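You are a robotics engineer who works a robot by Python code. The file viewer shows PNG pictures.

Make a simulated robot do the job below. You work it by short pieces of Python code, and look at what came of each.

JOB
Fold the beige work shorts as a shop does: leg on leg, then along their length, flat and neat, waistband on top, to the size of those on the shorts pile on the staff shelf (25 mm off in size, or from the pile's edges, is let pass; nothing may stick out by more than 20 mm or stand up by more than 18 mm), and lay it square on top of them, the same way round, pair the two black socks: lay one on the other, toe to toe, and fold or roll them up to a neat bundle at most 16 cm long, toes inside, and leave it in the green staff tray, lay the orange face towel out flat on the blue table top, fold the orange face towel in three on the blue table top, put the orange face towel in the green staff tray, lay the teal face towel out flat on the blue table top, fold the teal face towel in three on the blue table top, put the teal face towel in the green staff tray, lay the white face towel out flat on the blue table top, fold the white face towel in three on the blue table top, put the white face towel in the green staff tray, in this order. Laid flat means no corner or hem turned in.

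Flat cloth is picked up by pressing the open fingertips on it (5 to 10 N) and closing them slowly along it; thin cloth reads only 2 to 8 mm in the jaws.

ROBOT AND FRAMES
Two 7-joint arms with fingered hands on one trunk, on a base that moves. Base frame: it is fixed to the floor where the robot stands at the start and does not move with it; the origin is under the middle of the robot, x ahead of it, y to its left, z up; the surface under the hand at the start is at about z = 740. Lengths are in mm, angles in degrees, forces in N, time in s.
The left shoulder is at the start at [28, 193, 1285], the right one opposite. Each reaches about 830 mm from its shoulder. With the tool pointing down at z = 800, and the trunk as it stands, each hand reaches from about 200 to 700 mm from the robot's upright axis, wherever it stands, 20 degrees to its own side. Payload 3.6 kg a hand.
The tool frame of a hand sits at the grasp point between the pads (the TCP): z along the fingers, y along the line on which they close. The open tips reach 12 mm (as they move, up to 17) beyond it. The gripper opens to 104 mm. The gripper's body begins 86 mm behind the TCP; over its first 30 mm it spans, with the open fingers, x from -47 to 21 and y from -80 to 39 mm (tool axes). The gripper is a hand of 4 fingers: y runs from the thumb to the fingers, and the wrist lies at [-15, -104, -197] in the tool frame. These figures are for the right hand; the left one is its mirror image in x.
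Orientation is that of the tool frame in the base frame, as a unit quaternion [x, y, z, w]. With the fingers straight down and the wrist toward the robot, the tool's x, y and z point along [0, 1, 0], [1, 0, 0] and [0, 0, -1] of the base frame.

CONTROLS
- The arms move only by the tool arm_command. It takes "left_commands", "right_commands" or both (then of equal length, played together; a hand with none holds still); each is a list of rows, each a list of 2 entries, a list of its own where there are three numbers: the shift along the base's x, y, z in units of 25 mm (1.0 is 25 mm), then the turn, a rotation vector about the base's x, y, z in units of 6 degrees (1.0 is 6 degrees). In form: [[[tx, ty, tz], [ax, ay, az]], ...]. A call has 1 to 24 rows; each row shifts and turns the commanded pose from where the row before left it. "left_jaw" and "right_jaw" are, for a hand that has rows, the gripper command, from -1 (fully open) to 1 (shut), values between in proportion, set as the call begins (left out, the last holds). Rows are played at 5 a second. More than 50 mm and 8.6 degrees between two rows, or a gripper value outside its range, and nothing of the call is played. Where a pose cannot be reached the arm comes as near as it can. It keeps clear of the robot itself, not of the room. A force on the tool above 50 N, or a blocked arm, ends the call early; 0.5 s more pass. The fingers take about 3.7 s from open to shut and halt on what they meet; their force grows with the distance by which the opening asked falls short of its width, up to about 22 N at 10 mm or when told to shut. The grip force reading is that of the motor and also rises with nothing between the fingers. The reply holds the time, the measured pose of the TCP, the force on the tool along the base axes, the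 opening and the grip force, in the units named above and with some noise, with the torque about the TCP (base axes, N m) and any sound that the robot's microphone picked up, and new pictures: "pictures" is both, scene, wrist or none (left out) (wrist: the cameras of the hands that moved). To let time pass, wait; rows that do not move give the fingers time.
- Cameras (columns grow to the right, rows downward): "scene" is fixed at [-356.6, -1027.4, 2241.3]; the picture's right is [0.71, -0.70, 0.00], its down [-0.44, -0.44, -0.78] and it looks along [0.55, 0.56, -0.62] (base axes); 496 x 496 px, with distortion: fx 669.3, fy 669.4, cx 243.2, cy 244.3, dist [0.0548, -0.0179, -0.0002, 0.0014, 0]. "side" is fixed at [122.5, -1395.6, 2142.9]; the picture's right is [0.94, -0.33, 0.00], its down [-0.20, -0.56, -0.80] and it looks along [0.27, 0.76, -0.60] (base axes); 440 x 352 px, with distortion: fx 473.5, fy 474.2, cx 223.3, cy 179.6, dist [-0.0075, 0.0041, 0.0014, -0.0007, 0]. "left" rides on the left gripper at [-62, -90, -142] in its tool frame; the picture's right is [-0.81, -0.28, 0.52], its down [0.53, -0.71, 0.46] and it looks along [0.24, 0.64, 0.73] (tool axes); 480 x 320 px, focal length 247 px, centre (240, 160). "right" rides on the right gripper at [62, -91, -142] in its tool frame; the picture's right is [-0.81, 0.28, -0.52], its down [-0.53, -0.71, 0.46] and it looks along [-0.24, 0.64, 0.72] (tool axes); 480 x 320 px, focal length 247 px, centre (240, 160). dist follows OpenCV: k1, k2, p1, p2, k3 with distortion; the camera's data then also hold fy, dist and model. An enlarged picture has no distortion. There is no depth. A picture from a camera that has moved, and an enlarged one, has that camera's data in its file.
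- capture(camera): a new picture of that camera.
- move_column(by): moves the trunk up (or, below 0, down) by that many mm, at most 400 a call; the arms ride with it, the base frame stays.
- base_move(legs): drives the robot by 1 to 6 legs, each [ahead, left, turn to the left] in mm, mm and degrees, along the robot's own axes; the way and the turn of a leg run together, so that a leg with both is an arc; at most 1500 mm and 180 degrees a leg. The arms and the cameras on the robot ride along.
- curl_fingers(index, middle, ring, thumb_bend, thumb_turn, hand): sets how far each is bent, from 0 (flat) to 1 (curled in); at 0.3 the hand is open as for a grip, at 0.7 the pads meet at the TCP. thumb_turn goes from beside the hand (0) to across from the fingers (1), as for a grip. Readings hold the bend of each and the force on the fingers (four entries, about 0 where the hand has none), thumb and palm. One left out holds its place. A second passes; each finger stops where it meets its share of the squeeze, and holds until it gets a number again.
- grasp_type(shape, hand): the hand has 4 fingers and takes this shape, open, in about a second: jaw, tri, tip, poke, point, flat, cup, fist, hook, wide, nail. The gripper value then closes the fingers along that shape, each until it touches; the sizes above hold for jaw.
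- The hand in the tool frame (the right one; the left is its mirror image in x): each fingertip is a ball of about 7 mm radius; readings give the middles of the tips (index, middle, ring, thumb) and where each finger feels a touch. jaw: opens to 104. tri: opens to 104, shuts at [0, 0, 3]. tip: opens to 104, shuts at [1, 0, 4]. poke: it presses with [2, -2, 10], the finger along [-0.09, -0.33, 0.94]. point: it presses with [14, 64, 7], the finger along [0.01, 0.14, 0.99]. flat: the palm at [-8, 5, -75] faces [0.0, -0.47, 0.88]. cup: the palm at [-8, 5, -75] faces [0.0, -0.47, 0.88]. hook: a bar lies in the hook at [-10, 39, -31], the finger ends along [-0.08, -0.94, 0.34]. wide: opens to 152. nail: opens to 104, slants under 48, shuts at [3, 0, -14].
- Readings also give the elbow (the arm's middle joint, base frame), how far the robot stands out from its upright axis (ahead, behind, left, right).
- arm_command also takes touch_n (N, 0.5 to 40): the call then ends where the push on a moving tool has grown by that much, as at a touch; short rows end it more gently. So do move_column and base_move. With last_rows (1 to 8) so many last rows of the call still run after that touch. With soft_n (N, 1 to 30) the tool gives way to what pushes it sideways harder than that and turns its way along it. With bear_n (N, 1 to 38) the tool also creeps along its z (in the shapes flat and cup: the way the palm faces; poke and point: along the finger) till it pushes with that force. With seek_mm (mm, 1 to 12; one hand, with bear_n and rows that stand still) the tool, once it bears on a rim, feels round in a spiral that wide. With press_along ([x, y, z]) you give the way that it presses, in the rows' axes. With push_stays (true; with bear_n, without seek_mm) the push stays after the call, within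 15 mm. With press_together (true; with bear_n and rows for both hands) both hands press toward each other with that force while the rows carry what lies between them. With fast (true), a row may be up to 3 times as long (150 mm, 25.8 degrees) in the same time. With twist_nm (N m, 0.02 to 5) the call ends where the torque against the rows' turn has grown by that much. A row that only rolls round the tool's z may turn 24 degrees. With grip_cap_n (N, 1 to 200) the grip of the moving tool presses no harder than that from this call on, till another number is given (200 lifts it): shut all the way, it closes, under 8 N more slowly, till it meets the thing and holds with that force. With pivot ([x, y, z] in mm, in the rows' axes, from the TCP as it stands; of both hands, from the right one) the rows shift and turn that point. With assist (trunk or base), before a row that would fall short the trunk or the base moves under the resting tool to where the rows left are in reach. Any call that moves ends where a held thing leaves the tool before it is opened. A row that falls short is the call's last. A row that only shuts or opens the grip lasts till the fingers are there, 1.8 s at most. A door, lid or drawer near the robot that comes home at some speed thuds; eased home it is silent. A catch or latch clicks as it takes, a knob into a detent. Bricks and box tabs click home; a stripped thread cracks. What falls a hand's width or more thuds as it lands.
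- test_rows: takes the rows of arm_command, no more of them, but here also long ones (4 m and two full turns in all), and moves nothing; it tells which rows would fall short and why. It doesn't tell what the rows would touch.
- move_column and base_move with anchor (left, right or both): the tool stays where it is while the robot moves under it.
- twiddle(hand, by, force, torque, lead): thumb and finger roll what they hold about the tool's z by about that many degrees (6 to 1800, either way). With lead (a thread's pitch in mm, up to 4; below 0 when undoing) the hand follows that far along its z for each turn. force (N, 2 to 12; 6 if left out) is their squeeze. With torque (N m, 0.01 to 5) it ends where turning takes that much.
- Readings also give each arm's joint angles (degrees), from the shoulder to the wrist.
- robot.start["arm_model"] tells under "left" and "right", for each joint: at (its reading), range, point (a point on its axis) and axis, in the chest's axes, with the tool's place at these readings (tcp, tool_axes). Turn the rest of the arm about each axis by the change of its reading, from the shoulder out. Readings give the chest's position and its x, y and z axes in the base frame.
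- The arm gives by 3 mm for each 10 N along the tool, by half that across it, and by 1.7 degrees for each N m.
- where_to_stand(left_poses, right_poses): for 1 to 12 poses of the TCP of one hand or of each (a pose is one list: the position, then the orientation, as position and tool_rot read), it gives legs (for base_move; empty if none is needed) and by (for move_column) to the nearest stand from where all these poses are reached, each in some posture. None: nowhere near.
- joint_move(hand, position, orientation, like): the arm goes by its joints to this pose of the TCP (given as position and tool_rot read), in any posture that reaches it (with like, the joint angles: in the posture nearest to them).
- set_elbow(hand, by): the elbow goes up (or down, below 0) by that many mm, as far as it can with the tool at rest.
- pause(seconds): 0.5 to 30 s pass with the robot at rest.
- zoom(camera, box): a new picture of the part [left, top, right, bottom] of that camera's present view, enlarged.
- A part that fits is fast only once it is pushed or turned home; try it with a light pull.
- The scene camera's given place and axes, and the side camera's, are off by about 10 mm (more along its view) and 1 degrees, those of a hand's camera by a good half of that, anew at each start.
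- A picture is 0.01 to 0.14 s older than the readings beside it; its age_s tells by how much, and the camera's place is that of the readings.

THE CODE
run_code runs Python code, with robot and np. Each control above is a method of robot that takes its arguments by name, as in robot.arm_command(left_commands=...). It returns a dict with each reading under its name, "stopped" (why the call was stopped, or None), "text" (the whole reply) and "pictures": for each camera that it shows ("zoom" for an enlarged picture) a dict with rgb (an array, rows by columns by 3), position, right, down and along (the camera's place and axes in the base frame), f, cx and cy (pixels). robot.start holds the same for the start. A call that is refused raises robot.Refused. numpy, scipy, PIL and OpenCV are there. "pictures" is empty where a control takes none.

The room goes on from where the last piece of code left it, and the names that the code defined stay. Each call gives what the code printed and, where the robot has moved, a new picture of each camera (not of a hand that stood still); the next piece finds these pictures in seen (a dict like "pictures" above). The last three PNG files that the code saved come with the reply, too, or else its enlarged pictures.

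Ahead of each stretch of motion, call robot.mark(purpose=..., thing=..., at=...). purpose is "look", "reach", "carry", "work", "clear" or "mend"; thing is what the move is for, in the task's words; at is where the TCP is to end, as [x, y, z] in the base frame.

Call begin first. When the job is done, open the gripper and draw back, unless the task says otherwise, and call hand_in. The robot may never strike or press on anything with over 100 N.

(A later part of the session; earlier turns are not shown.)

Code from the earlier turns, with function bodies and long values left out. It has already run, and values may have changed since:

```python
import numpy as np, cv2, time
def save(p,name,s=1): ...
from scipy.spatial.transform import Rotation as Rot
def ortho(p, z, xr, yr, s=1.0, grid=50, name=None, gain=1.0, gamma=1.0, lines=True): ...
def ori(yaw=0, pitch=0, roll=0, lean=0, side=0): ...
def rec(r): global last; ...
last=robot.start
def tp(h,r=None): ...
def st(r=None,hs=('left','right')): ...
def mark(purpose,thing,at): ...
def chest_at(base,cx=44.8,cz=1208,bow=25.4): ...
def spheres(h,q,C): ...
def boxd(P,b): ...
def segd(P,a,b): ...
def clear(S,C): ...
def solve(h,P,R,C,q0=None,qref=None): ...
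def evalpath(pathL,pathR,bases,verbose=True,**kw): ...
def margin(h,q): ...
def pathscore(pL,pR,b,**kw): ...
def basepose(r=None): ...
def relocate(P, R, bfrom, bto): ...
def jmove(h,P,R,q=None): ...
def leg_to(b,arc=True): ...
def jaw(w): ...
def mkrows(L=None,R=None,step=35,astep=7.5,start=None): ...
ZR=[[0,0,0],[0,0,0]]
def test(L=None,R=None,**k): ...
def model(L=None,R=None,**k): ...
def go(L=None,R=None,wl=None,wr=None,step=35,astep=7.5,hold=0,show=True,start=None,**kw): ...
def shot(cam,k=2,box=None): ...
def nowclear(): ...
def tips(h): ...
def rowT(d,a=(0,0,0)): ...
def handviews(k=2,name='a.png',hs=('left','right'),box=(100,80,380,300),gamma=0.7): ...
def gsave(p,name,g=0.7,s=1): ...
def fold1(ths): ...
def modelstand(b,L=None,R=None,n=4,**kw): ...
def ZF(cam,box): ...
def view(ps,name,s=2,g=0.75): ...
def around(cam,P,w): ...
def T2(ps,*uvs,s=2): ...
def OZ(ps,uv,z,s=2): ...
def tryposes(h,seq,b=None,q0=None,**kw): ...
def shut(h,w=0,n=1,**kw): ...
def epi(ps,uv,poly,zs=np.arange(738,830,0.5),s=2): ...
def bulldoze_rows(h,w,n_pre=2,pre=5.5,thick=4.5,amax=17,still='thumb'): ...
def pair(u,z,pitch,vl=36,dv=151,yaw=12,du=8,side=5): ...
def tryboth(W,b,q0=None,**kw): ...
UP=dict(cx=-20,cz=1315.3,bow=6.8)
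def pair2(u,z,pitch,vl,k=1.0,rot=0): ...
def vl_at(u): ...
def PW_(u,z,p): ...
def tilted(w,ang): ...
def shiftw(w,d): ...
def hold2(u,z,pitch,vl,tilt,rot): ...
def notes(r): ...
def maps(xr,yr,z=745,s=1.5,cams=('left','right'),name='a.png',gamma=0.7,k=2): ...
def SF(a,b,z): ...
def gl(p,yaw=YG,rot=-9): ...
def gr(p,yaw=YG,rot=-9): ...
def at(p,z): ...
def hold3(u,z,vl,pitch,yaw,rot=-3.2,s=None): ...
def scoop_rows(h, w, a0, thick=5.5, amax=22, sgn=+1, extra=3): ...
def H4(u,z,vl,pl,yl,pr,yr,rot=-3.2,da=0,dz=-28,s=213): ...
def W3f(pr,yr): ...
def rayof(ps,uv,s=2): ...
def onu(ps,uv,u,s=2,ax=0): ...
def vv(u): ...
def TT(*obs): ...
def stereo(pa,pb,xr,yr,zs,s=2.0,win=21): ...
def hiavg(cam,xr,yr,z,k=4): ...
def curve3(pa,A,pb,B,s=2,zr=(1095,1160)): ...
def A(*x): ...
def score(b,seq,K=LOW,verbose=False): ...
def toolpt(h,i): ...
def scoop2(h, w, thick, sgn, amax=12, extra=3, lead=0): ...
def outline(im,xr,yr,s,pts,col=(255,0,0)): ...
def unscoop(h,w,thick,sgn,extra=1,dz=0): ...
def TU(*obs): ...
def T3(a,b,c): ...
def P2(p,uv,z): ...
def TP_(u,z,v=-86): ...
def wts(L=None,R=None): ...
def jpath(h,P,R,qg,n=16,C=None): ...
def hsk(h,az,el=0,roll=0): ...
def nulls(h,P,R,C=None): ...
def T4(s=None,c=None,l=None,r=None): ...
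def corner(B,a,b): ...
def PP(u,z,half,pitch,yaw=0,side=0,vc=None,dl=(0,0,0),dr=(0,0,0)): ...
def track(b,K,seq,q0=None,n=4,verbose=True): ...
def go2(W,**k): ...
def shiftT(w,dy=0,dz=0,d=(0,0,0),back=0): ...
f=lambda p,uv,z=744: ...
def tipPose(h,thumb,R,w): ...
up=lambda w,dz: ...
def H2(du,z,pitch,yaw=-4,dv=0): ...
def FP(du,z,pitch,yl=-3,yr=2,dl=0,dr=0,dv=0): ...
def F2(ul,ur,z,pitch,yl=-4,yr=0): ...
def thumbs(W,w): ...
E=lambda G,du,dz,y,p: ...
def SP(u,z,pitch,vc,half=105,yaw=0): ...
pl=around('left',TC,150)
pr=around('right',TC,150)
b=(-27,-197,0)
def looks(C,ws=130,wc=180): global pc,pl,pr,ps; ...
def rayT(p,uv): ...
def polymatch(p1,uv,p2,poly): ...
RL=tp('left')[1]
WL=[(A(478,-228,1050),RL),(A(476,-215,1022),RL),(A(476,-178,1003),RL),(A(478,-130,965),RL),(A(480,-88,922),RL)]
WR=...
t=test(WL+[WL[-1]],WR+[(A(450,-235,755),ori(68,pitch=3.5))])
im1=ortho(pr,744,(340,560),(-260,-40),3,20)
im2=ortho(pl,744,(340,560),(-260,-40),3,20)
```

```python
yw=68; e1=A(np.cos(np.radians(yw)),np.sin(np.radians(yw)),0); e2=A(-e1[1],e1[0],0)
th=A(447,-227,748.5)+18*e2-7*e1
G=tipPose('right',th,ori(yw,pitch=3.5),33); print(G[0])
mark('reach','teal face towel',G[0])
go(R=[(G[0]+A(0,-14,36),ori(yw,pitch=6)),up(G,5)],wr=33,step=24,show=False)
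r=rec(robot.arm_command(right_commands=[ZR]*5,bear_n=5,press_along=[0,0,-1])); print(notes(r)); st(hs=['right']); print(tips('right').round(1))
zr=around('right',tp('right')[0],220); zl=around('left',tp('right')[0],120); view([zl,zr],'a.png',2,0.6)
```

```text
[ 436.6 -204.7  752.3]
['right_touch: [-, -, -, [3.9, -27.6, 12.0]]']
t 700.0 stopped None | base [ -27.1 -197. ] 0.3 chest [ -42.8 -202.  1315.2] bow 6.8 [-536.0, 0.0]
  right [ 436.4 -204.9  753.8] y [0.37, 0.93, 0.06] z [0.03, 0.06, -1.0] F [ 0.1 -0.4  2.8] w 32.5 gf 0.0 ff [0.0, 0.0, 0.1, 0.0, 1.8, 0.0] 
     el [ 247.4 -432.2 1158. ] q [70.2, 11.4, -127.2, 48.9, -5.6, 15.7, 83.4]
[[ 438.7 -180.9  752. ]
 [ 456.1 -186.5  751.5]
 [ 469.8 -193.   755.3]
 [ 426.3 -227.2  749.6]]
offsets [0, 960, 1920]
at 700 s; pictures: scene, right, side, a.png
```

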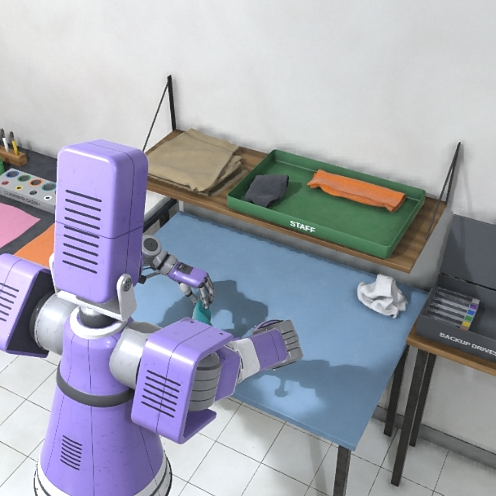

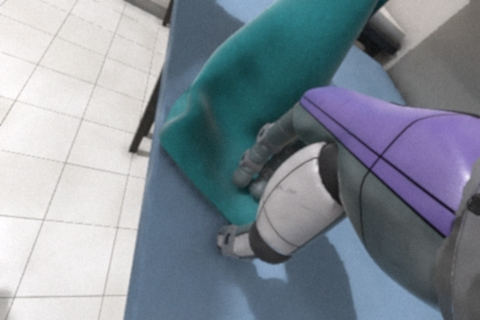

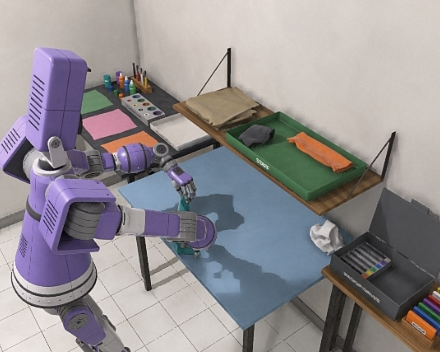

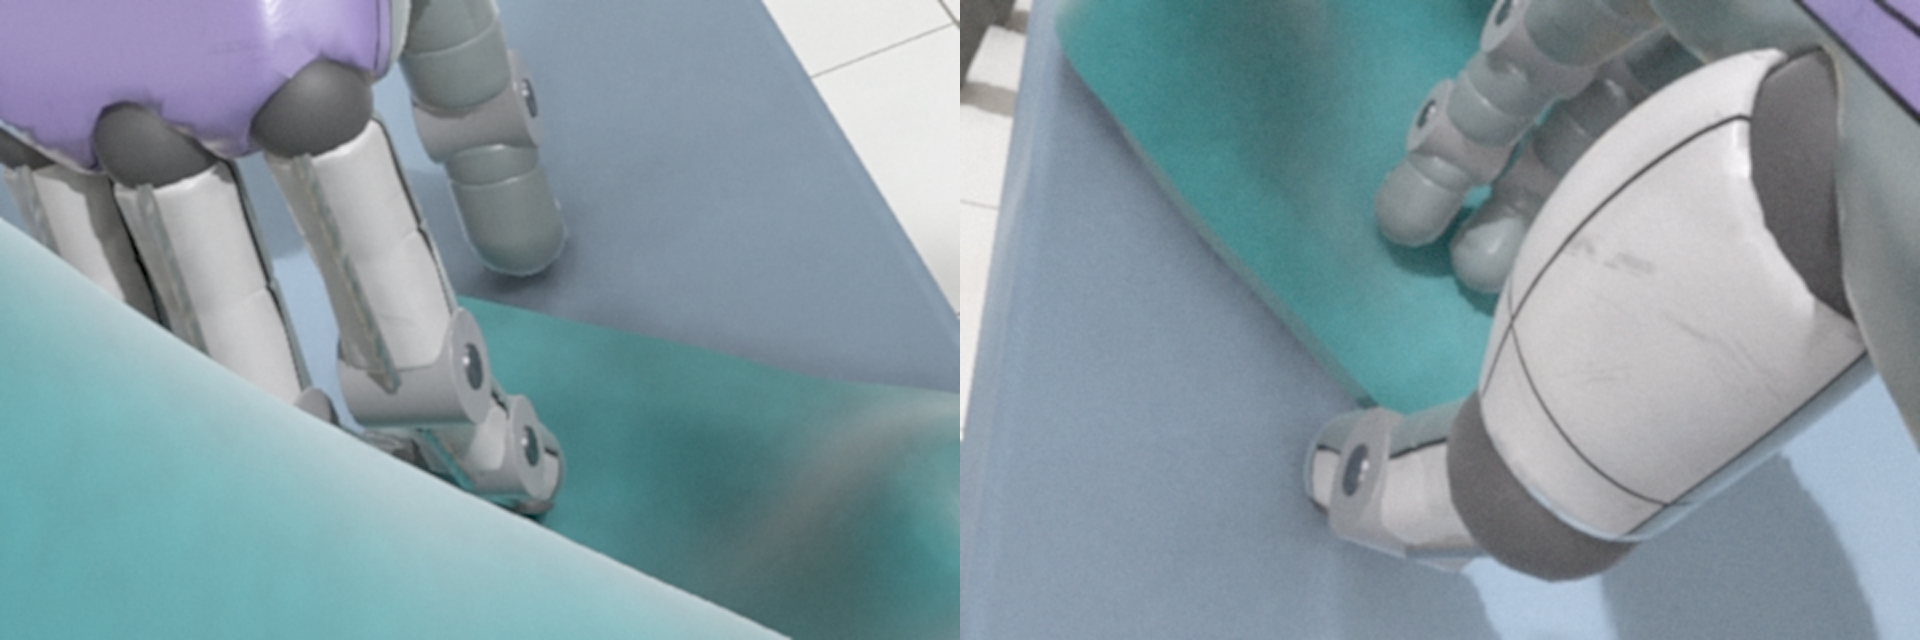

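```python
r=rec(robot.arm_command(right_commands=scoop2('right',33,1.5,1,amax=7),right_jaw=1,bear_n=6,press_along=[0,0,-1]))
print(notes(r)); st(hs=['right']); print(tips('right').round(1))
zr=around('right',tp('right')[0],160); zl=around('left',tp('right')[0],120); view([zl,zr],'a.png',2,0.6)
```

```text
[]
t 702.3 stopped None | base [ -27.1 -197. ] 0.3 chest [ -43.  -202.1 1315.2] bow 6.8 [-536.0, 0.0]
  right [ 442.7 -189.3  754.9] y [0.37, 0.92, 0.11] z [0.04, 0.1, -0.99] F [-0.1 -1.4  4.6] w 0.0 gf 21.9 ff [0.0, 0.1, 0.0, 0.0, 0.0, 0.0] 
     el [ 242.8 -423.5 1148. ] q [67.8, 10.0, -123.4, 45.1, -5.2, 17.3, 80.7]
[[ 439.7 -180.9  750.4]
 [ 454.1 -189.   750.9]
 [ 467.8 -199.6  754.5]
 [ 439.3 -197.5  750.2]]
offsets [0, 960, 1920]
at 702 s; pictures: scene, right, side, a.png
```

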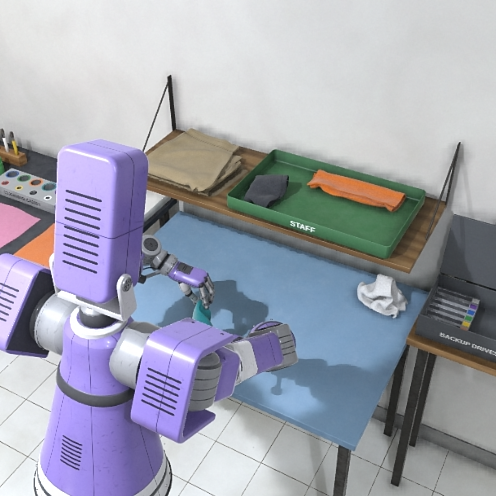

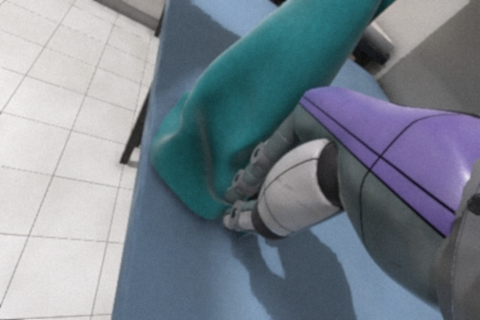

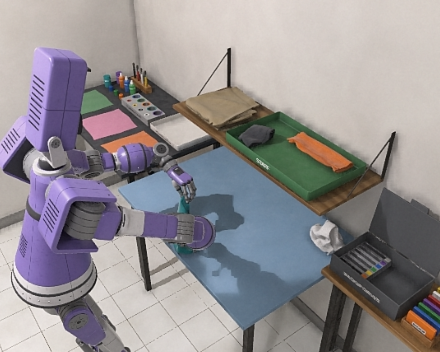

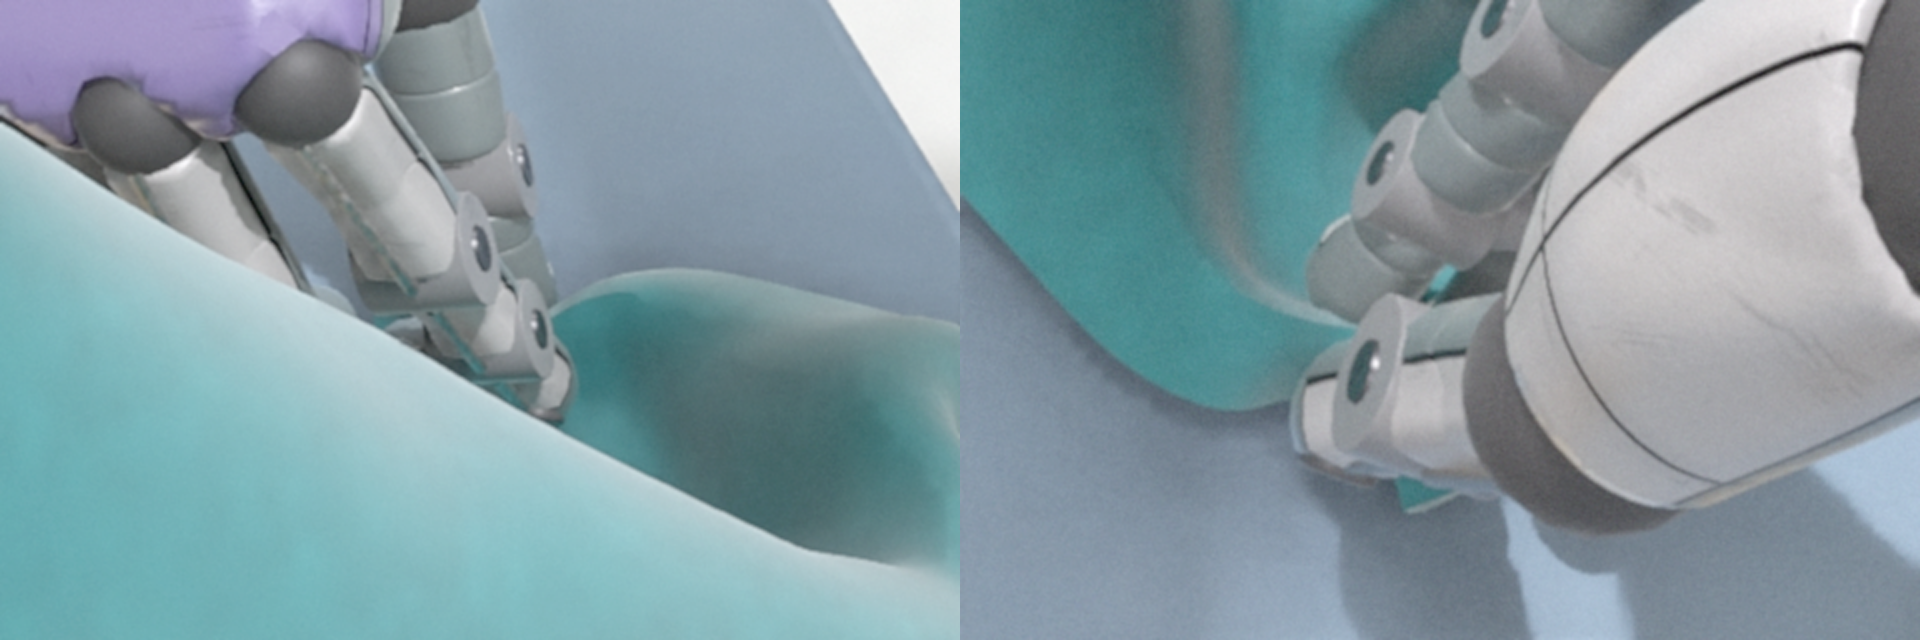

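```python
WR=[(A(445,-196,790),ori(66,pitch=8)),(A(470,-235,900),ori(45,pitch=18)),(A(505,-255,1010),ori(15,pitch=26)),(A(535,-245,1100),ori(-20,pitch=25)),(A(550,-230,1145),ori(-45,pitch=20))]
Lc=tp('left')
WL=[Lc,(A(482,-80,923),Lc[1]),(A(490,-85,930),ori(-76,pitch=26)),(A(470,-30,945),ori(-62,pitch=34)),(A(440,-30,960),ori(-50,pitch=40))]
track(b,UP,[(Lc,tp('right'))]+list(zip(WL,WR)))
t=test(WL,WR)
```

```text
[48, 26, -35, 56, 99, -70, -83] e0 shelf5:189 b174 | [68, 10, -123, 43, -5, 19, 81] e0 table9:21 b158
[48, 26, -35, 56, 99, -70, -83] e0 shelf5:189 b174 | [73, 16, -124, 57, -5, 13, 82] e0 table9:57 b161
[49, 26, -34, 55, 99, -71, -84] e0 shelf5:187 b176 | [79, 36, -113, 88, -2, -13, 85] e0 table9:170 b179
[47, 26, -32, 56, 101, -68, -84] e0 shelf8:183 b171 | [82, 39, -103, 106, 2, -53, 93] e0 shelf9:161 b179
[31, 35, -21, 73, 108, -57, -80] e0 table10:207 b152 | [88, 20, -93, 97, 20, -94, 98] e0 tray9:140 b146
[14, 37, -14, 92, 107, -40, -74] e0 table10:214 b129 | [93, 3, -87, 71, 30, -109, 102] e0 tray9:137 b112
test 17 every row is in reach
left fingertips at the last pose, as now bent (base frame): [[434.0, 92.0, 959.0], [440.0, 106.0, 958.0], [446.0, 123.0, 959.0], [424.0, 100.0, 949.0]]
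right fingertips at the last pose, as now bent (base frame): [[603.0, -58.0, 1141.0], [593.0, -71.0, 1141.0], [581.0, -84.0, 1143.0], [587.0, -55.0, 1136.0]]
at 702 s; pictures: scene, side
```

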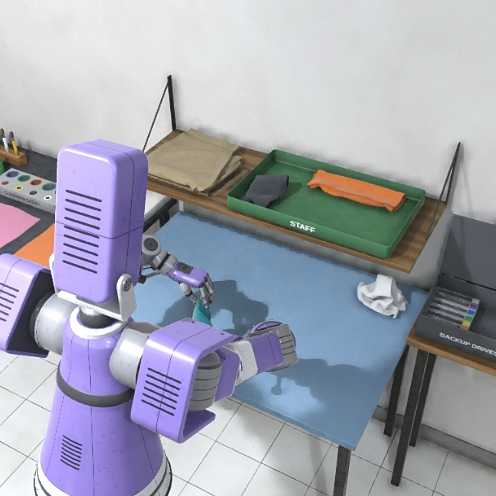

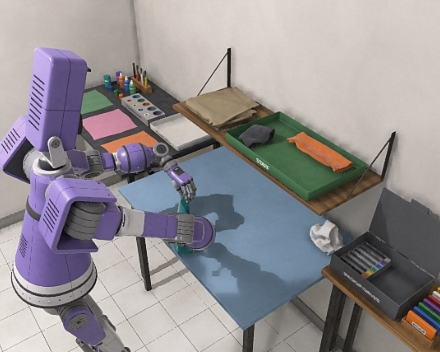

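```python
mark('work','teal face towel',A(550,-230,1145))
go(R=WR[:3],step=28,astep=8)
if last['right_grip_force']>12:
    r=rec(robot.arm_command(left_commands=[rowT((0,0,0))]*2+[rowT((0,4,6))]*2,left_jaw=jaw(40))); print(notes(r),r['stopped'])
    go([(A(478,-30,965),ori(-66,pitch=32)),(A(440,-20,985),ori(-48,pitch=40))],WR[3:],wl=40,step=28,astep=8,hold=3)
    looks(A(540,-200,950),150,200)
```

```text
t 704.8 stopped None | base [ -27.1 -197. ] 0.3 chest [ -42.6 -202.  1315.3] bow 6.8 [-536.0, 0.0]
  right [ 504.1 -255.8 1008.1] y [0.87, 0.23, 0.44] z [0.42, 0.12, -0.9] F [0.6 0.7 0.4] w 0.0 gf 21.9 ff [0.0, 0.0, 0.0, 0.1, 0.0, 0.0] 
     el [ 225.6 -568.8 1233. ] q [80.1, 39.3, -101.8, 107.2, 1.7, -53.7, 92.0]
[] None
t 710.1 stopped None | base [ -27.1 -197. ] 0.3 chest [ -42.9 -201.9 1315.4] bow 6.8 [-536.0, 0.0]
  left [439.7 -19.7 984.9] y [0.51, -0.57, 0.64] z [0.43, -0.48, -0.76] F [1.3 1.2 0.6] w 40.7 gf 0.1 ff [0.0, 0.0, 0.1, 0.0, 0.0, 0.1] 
     el [  26.3  188.6 1075. ] q [12.0, 40.3, -11.3, 96.7, 105.5, -38.3, -68.1]
  right [ 550.  -229.4 1145.9] y [0.67, -0.66, 0.34] z [0.24, -0.24, -0.94] F [-0.1  0.9  0.8] w 0.0 gf 21.2 ff [0.1, 0.0, 0.0, 0.1, 0.0, 0.0] 
     el [ 289.5 -380.2 1280. ] q [90.1, 2.9, -83.1, 71.6, 25.7, -111.6, 99.6]
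offsets [0, 880, 1872]
offsets [0, 960, 1920]
at 717 s; pictures: scene, right, left, side, b.png, a.png
```

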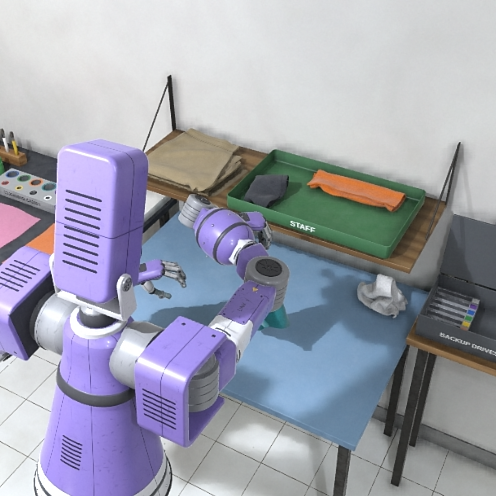

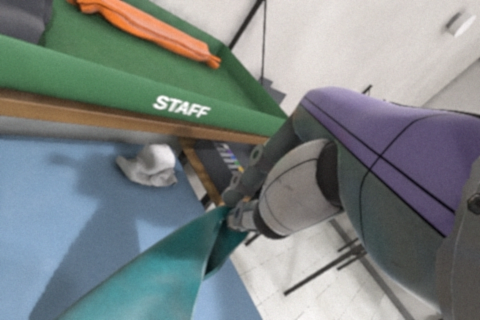

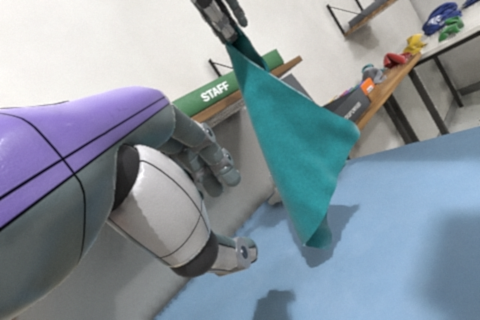

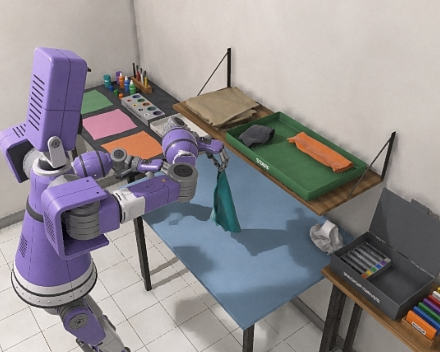

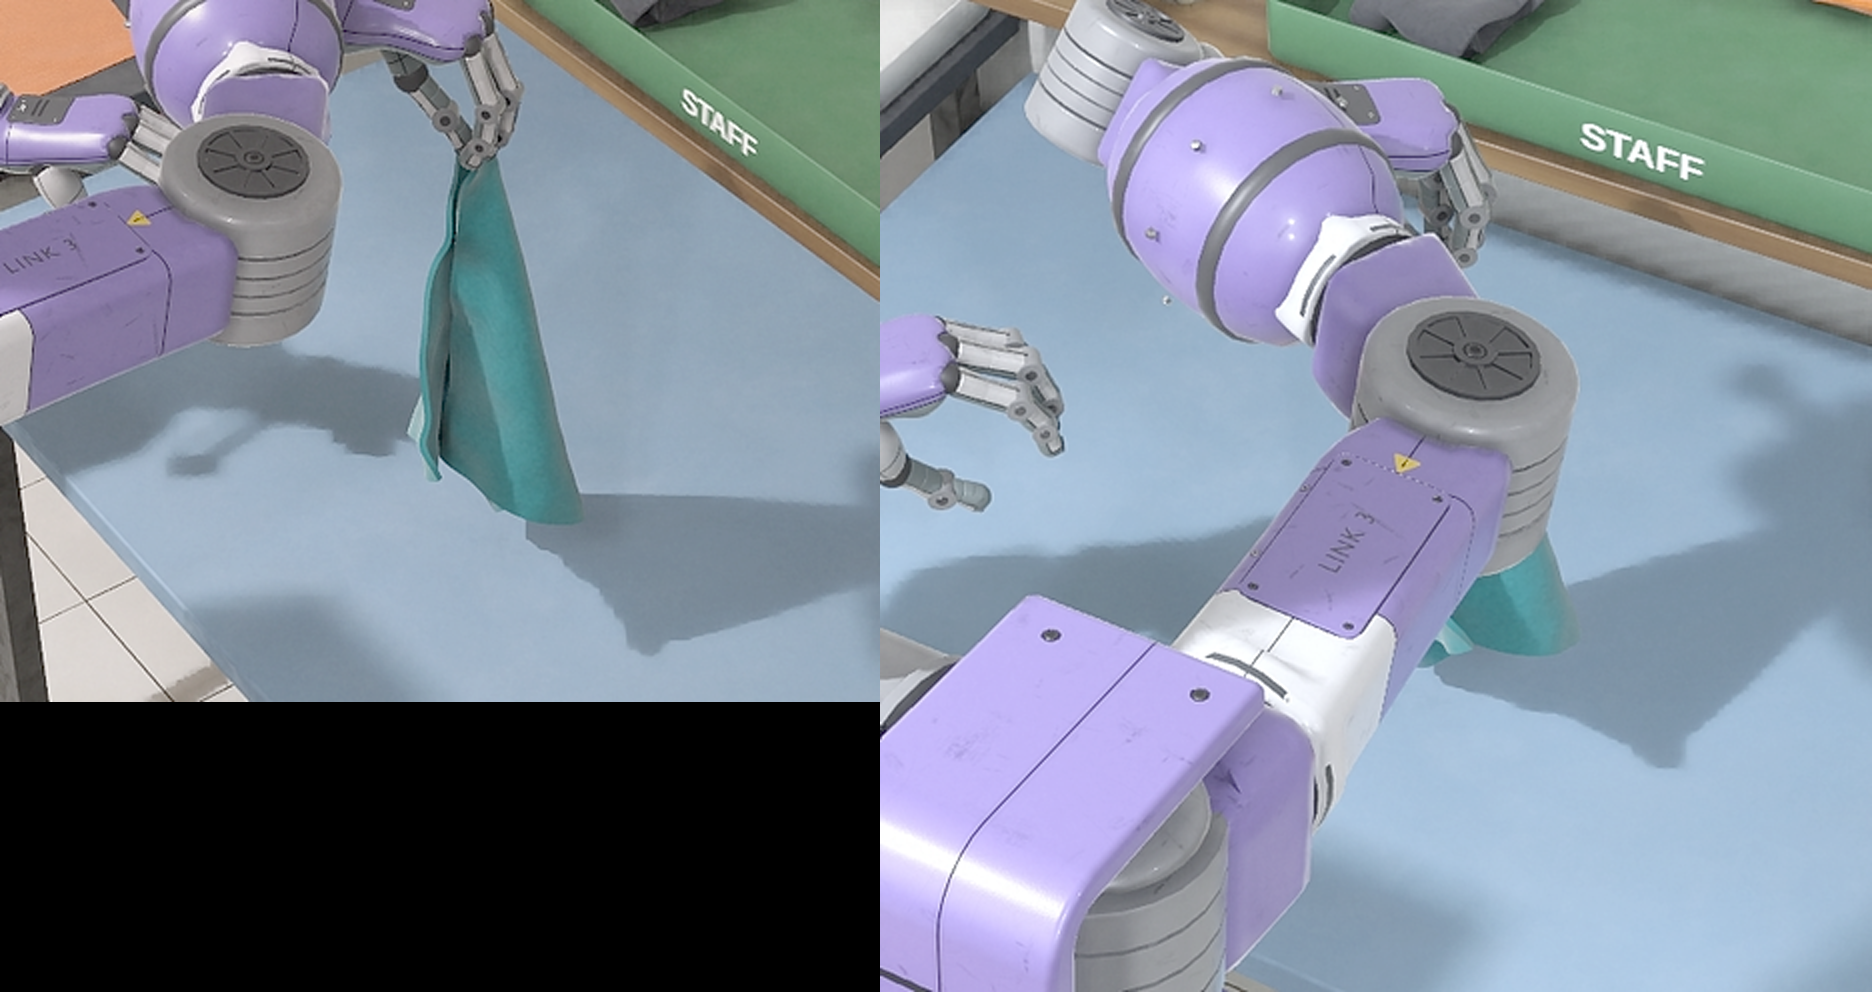

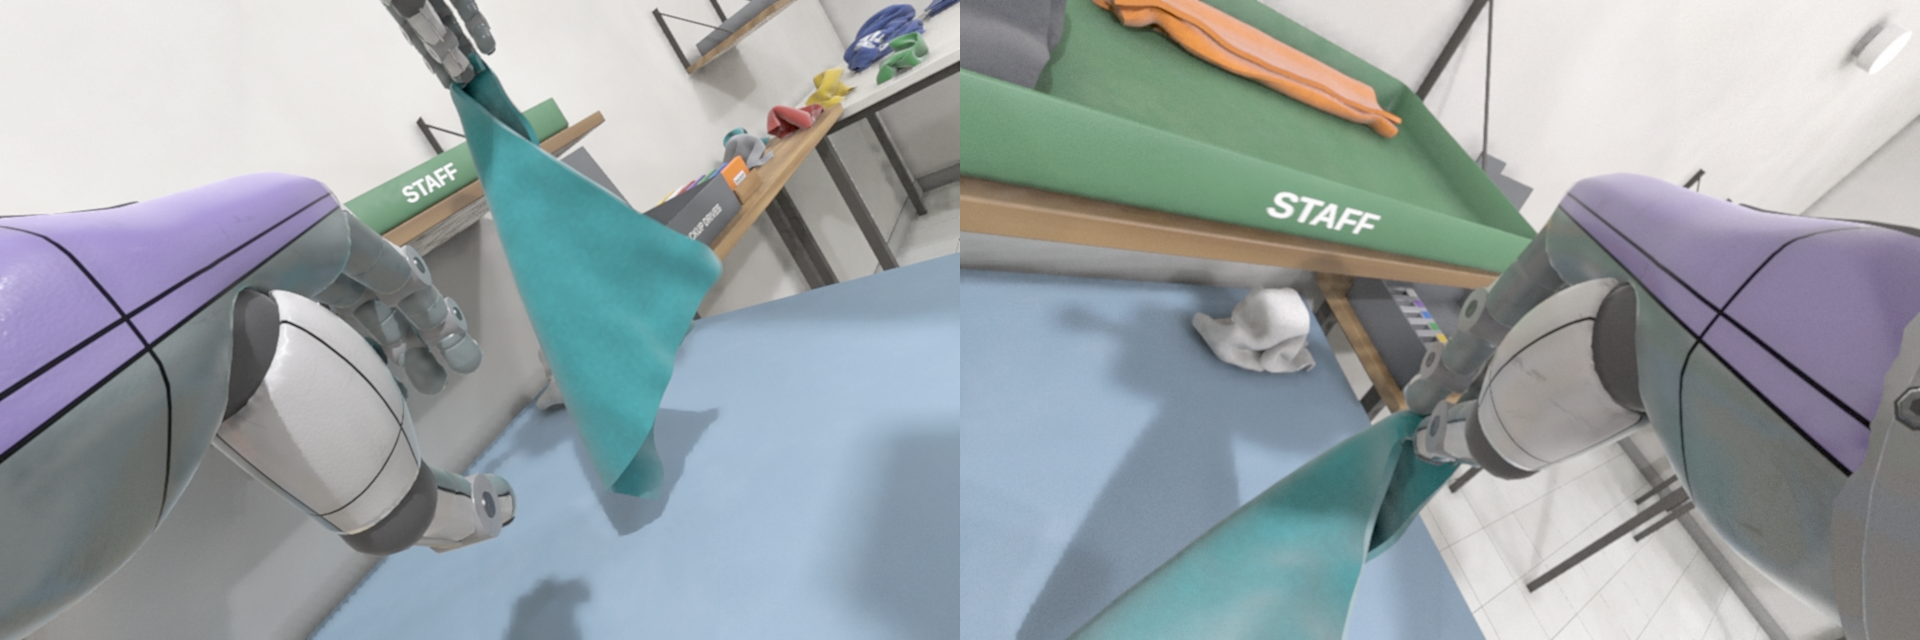

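```python
X=T4(s=(432,480),l=(722,268)); print(X); C=X[0]
zl=around('left',C,110); zs=around('side',C,50); zc=around('scene',C,70)
view([zl],'a.png',2,0.6); view([zs,zc],'b.png',2,0.6)
```

```text
(array([ 480.6, -271.7,  920.5]), array([1.3, 1.3]))
offsets [0, 960]
offsets [0, 880, 1872]
at 717 s; pictures: a.png, b.png
```

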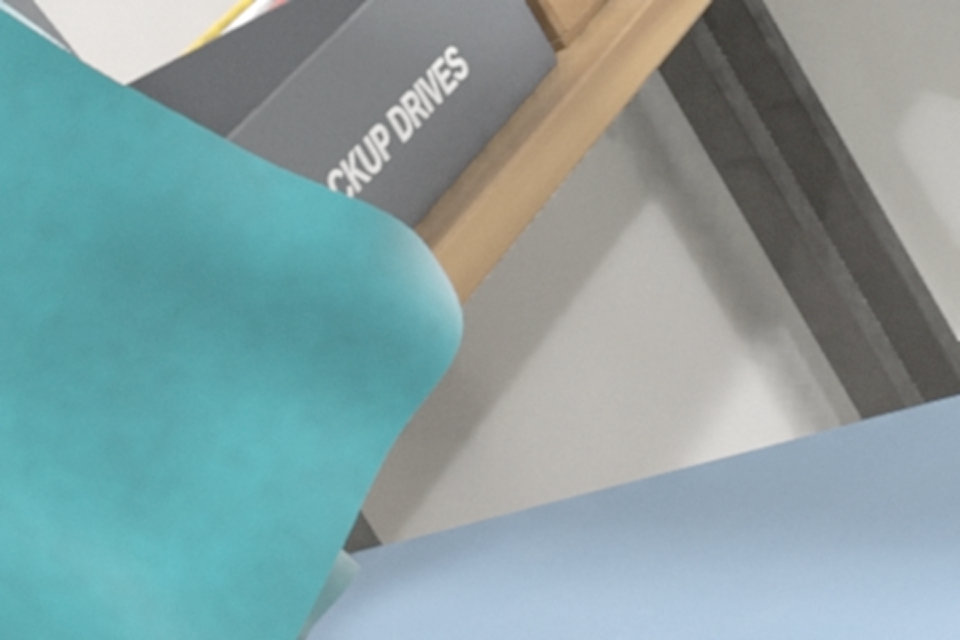

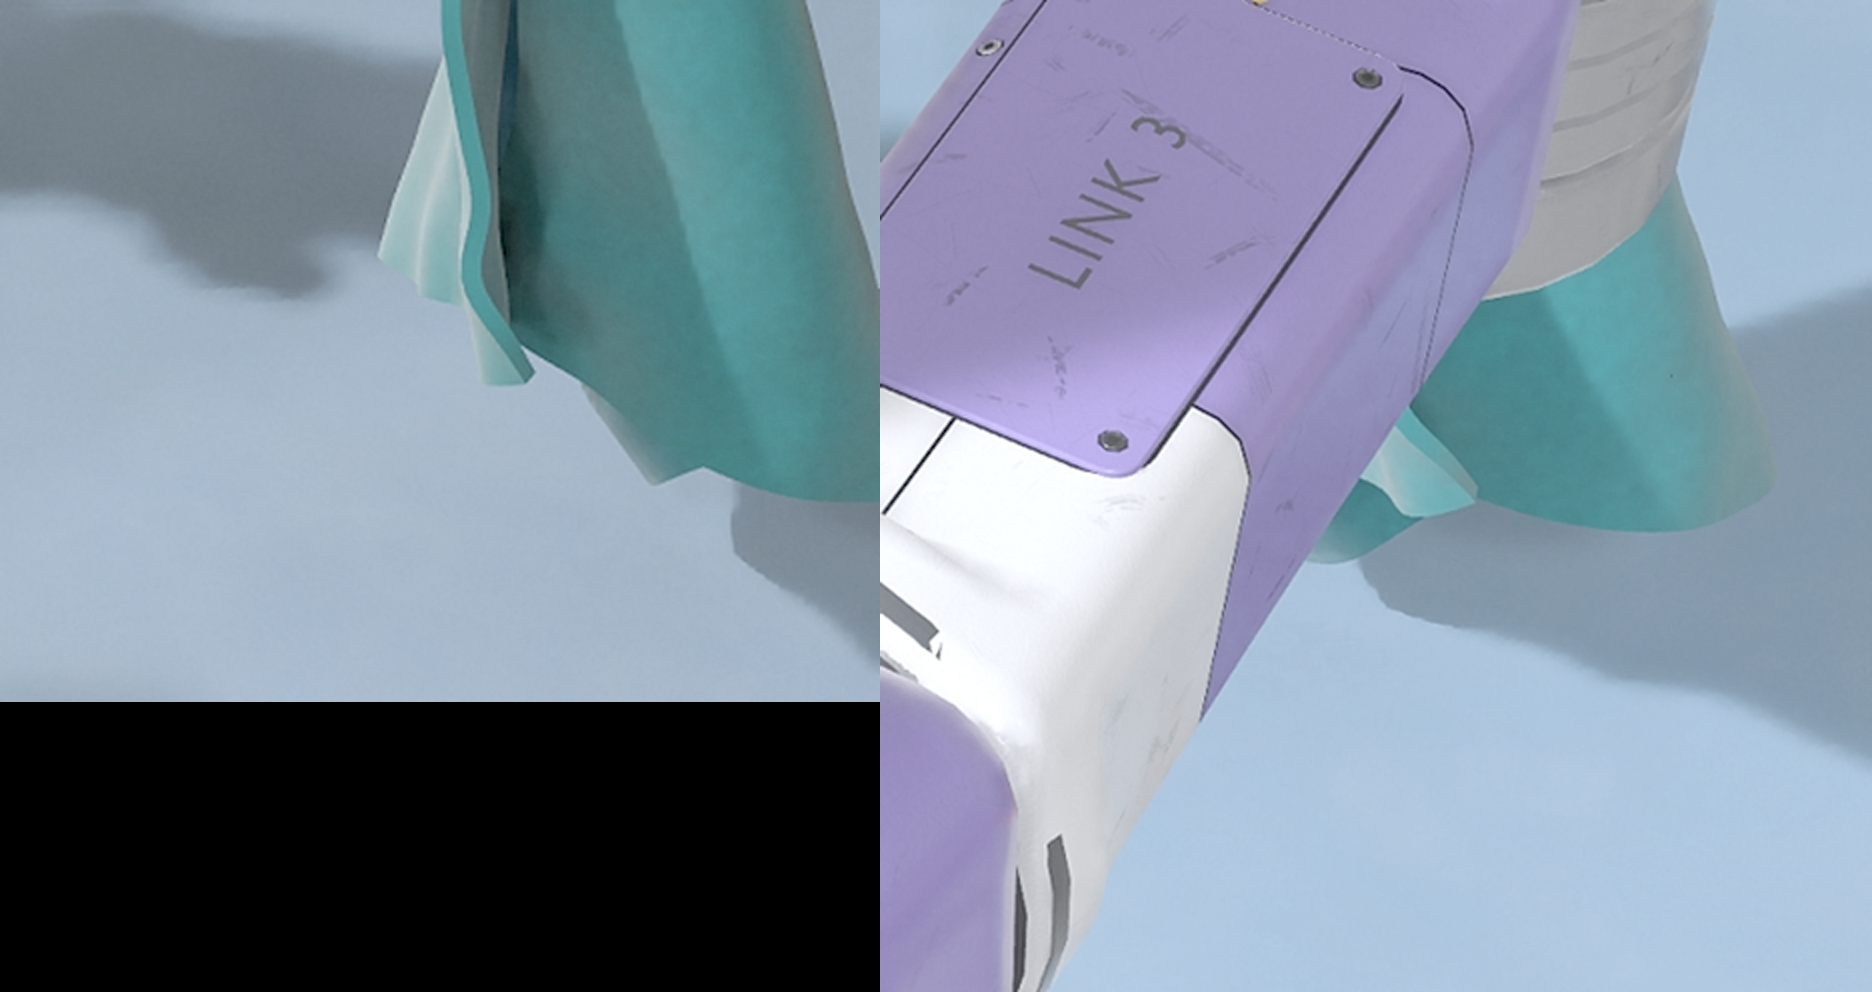

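```python
tip=TT((zs,(533,378)),(zc,(598,497))); print(tip)
print('curl start',TT((zs,(468,285)),(zl,(385,212))),TT((zs,(483,383)),(zl,(445,372)),(zc,(545,516))))
H0=tp('right')[0]; off=A(487,-264,925)-H0
res=[]
for hv in (-280,-230,-180,-130):
  for hu in (550,600):
    for yaw in (-30,-45,-60,-75):
      for hp in (20,35):
        H=A(hu,hv,1145); s1=score(b,[(None,(H,ori(yaw,pitch=hp)))],UP)
        if s1['e']>2 or s1['jm']<3 or s1['body']<30: continue
        P=H+Rot.from_euler('z',yaw+45,degrees=True).apply(off)
        for el in (-30,-50):
          for az in (30,15,0,-15):
            s2=score(b,[((P,hsk('left',az,el,0)),None)],UP)
            if s2['e']<=2 and s2['jm']>=4 and s2['body']>25:
                res.append((az-yaw,hu,hv,yaw,hp,az,el,s1['jm'],s2['jm'],s2['body'])); break
res.sort(reverse=True); print(*res[:14],sep='\n')
```

```text
(array([ 490.4, -286.7,  921.2]), array([0.9, 0.9]))
curl start (array([ 484.3, -272.7,  943.8]), array([0.9, 0.9])) (array([ 488.8, -274.2,  912.8]), array([2.1, 2.8, 2.5]))
(45, 550, -130, -30, 35, 15, -50, 7, 4, 91)
(45, 550, -130, -30, 20, 15, -50, 7, 4, 91)
(45, 550, -180, -45, 35, 0, -30, 7, 7, 49)
(45, 550, -180, -45, 35, 0, -50, 7, 7, 66)
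(45, 550, -180, -45, 20, 0, -30, 6, 7, 49)
(45, 550, -180, -45, 20, 0, -50, 6, 7, 66)
(30, 600, -130, -30, 35, 0, -30, 4, 5, 83)
(30, 600, -130, -30, 35, 0, -50, 4, 8, 102)
(30, 600, -130, -30, 20, 0, -30, 3, 5, 83)
(30, 600, -130, -30, 20, 0, -50, 3, 8, 102)
(30, 600, -230, -45, 35, -15, -30, 11, 8, 70)
(30, 600, -230, -45, 35, -15, -50, 11, 4, 87)
(30, 600, -230, -45, 20, -15, -30, 11, 8, 70)
(30, 600, -230, -45, 20, -15, -50, 11, 4, 87)
at 717 s; pictures: none, as the robot has not moved
```

```python
for hv in (-200,-250):
  for el in (-25,-45):
    print(hv,el,[(az,)+tuple(v for k,v in score(b,[(None,(A(585,hv,1150),hsk('right',az,el,0)))],UP).items() if k!='arms') for az in (0,-15,-30,-45)])
for P in (A(530,-160,925),A(530,-210,925)):
    print(P,[(az,)+tuple(v for k,v in score(b,[((P,hsk('left',az,-30,0)),None)],UP).items() if k!='arms') for az in (10,0,-10,-20)])
```

```text
-200 -25 [(0, 0, 192, 121, 8), (-15, 1, 180, 99, 2), (-30, 142, 144, 77, 1), (-45, 170, 153, 75, 1)]
-200 -45 [(0, 0, 184, 110, 6), (-15, 26, 165, 81, 1), (-30, 85, 164, 74, 1), (-45, 117, 161, 78, 1)]
-250 -25 [(0, 0, 192, 120, 14), (-15, 0, 179, 120, 8), (-30, 56, 147, 81, 1), (-45, 119, 152, 74, 1)]
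-250 -45 [(0, 0, 184, 125, 10), (-15, 0, 173, 104, 4), (-30, 33, 160, 72, 1), (-45, 73, 160, 79, 1)]
[ 530. -160.  925.] [(10, 2, 187, 82, 1), (0, 0, 187, 73, 10), (-10, 0, 187, 62, 18), (-20, 0, 187, 51, 23)]
[ 530. -210.  925.] [(10, 73, 176, 94, 1), (0, 1, 187, 74, 4), (-10, 0, 187, 66, 13), (-20, 0, 187, 56, 18)]
at 717 s; pictures: none, as the robot has not moved
```

```python
fin=(A(585,-245,1150),hsk('right',-15,-25,0))
track(b,UP,[(None,tp('right')),(None,fin)],n=10)
t=test(None,[fin])
if 'every row' in t['text']:
    mark('work','teal face towel',fin[0])
    go(R=[fin],astep=7,hold=3)
    looks(A(570,-210,980),130,180)
```

```text
[91, 3, -85, 71, 27, -110, 100] e0 tray9:137 b113 | [91, 3, -85, 71, 27, -110, 100] e0 tray9:137 b113
[78, -5, -77, 58, -2, -114, 171] e2 tray9:136 b115 | [78, -5, -77, 58, -2, -114, 171] e2 tray9:136 b115
test 11 every row is in reach
right fingertips at the last pose, as now bent (base frame): [[640.0, -67.0, 1154.0], [632.0, -68.0, 1137.0], [621.0, -63.0, 1125.0], [634.0, -54.0, 1145.0]]
t 719.6 stopped None | base [ -27.1 -197. ] 0.3 chest [ -43.  -202.1 1315.5] bow 6.7 [-536.0, 0.0]
  right [ 585.1 -245.5 1149.3] y [-0.26, -0.97, 0.0] z [0.87, -0.24, -0.43] F [1.  2.4 1.5] w 0.0 gf 22.3 ff [0.0, 0.0, 0.0, 0.1, 0.0, 0.0] 
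     el [ 274.2 -337.9 1228. ] q [79.8, -4.9, -80.3, 58.3, 1.6, -115.2, 173.5]
offsets [0, 880, 1872]
offsets [0, 960, 1920]
at 722 s; pictures: scene, right, side, b.png, a.png
```

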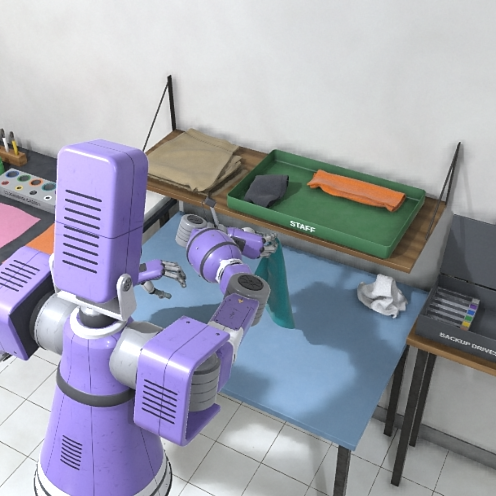

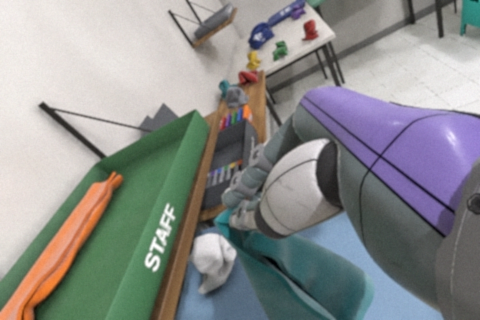

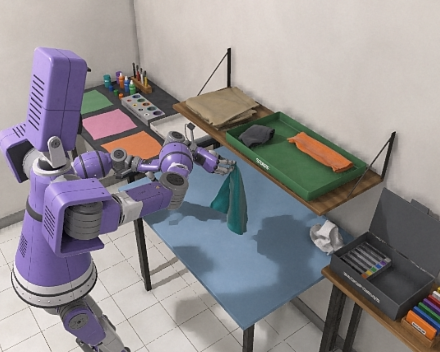

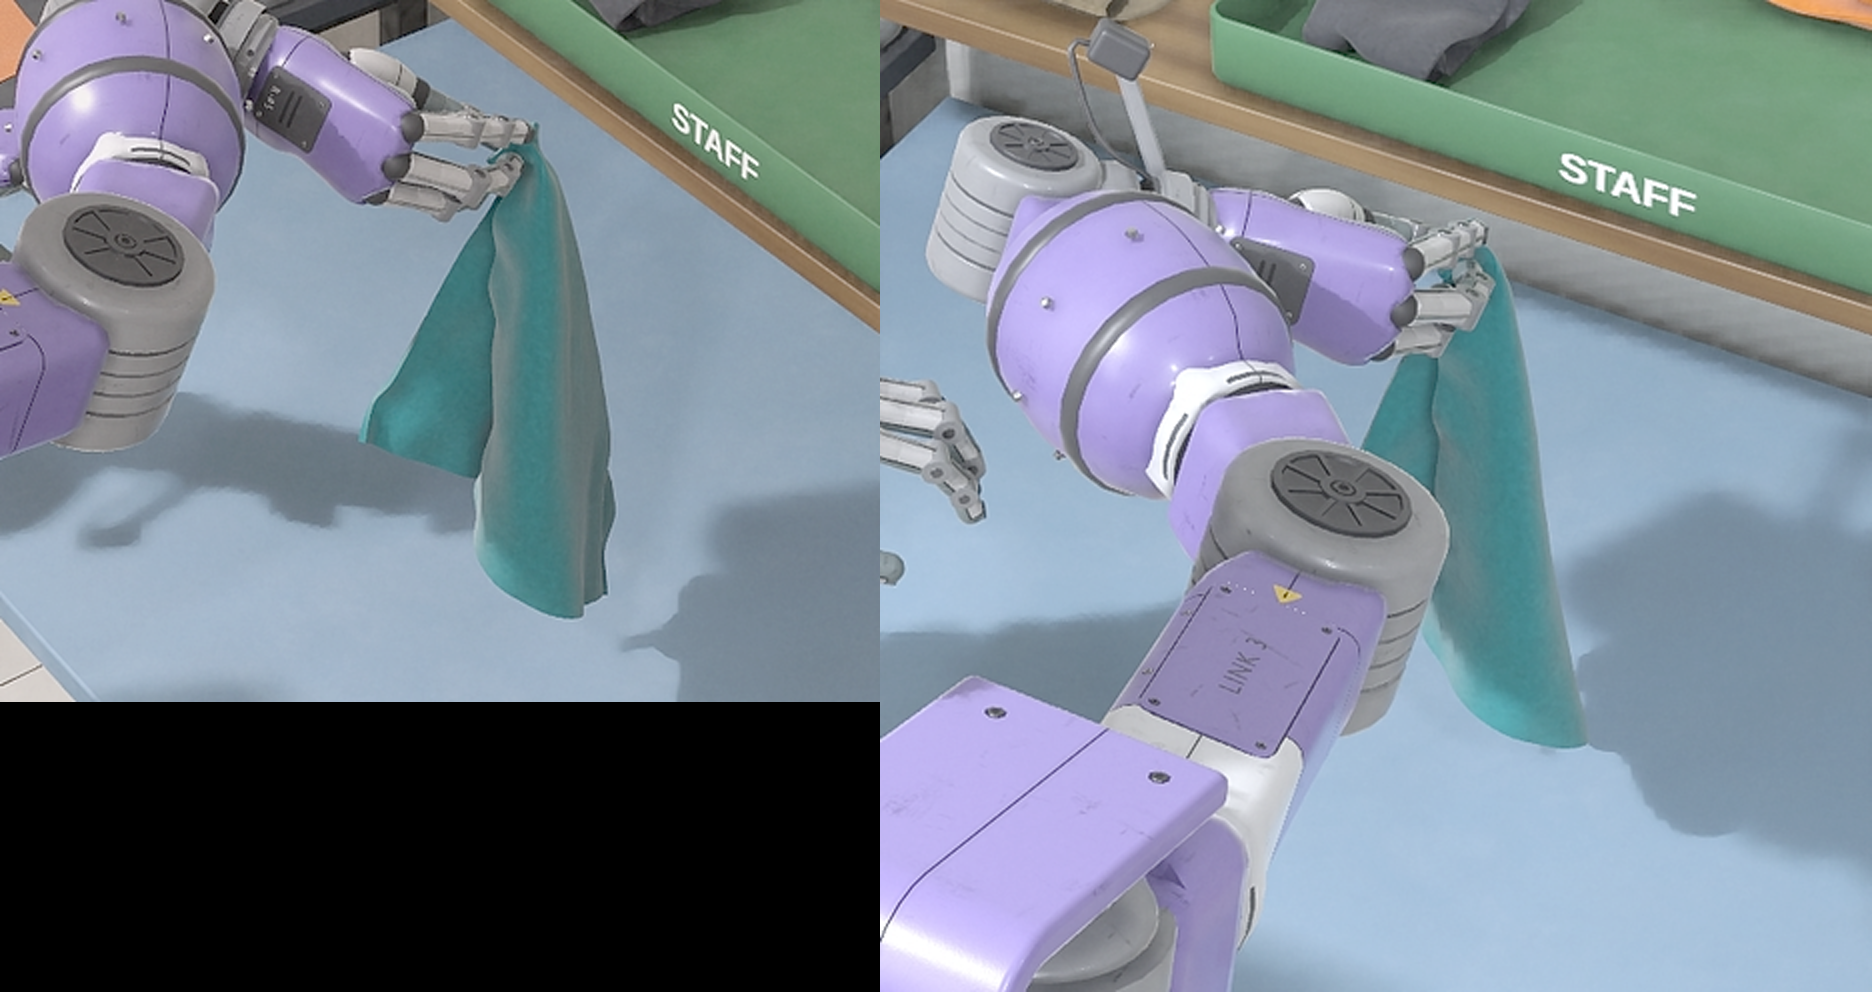

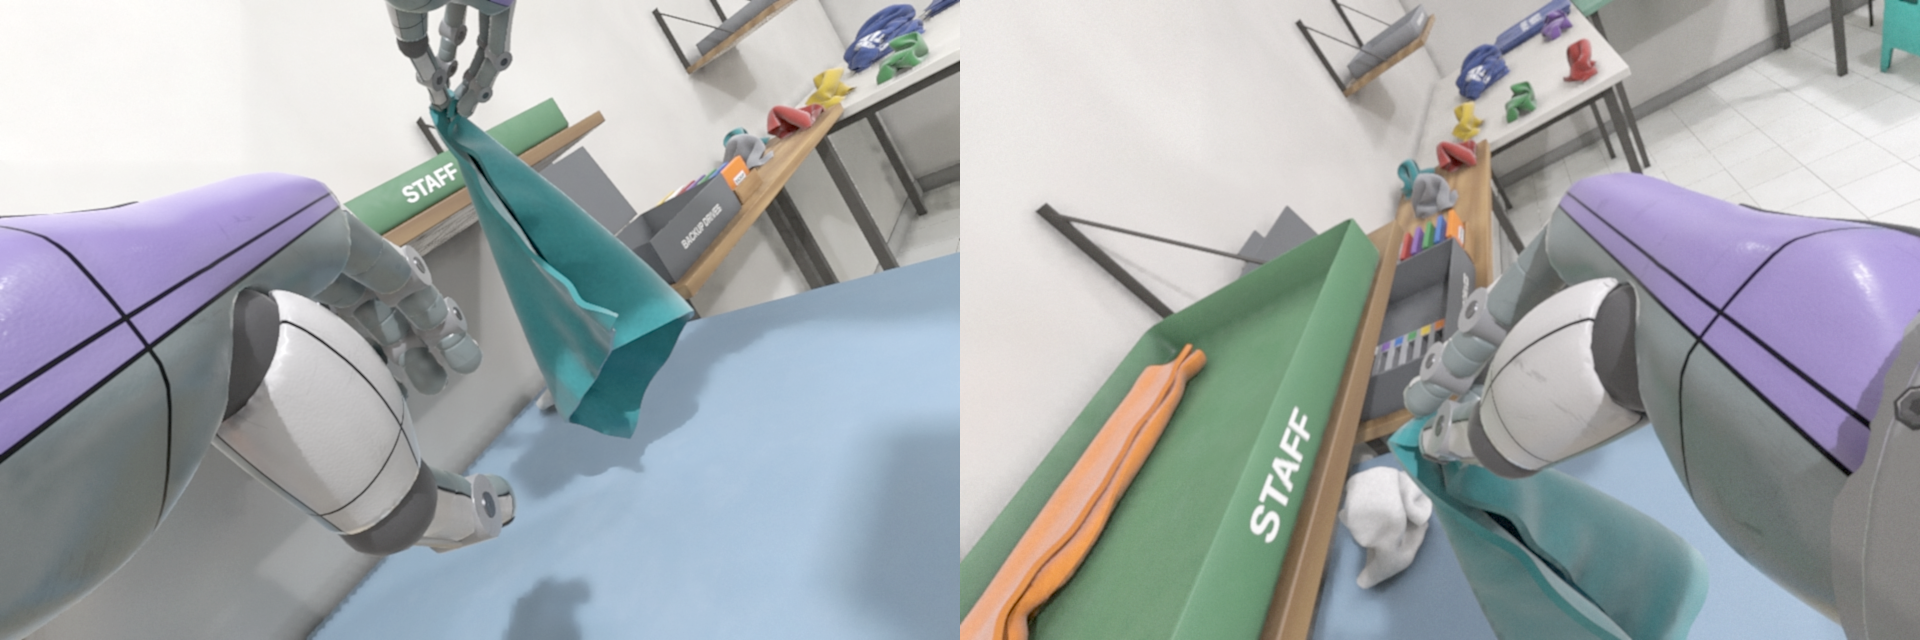

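```python
X=T4(s=(362,438),l=(615,318)); print(X); C=X[0]
zl=around('left',C+A(15,-15,10),100); zs=around('side',C+A(15,-15,10),45)
view([zl,zs],'a.png',2,0.6)
```

```text
(array([ 520.1, -196.1,  936.9]), array([2.9, 2.9]))
offsets [0, 960, 1840]
at 722 s; pictures: a.png
```

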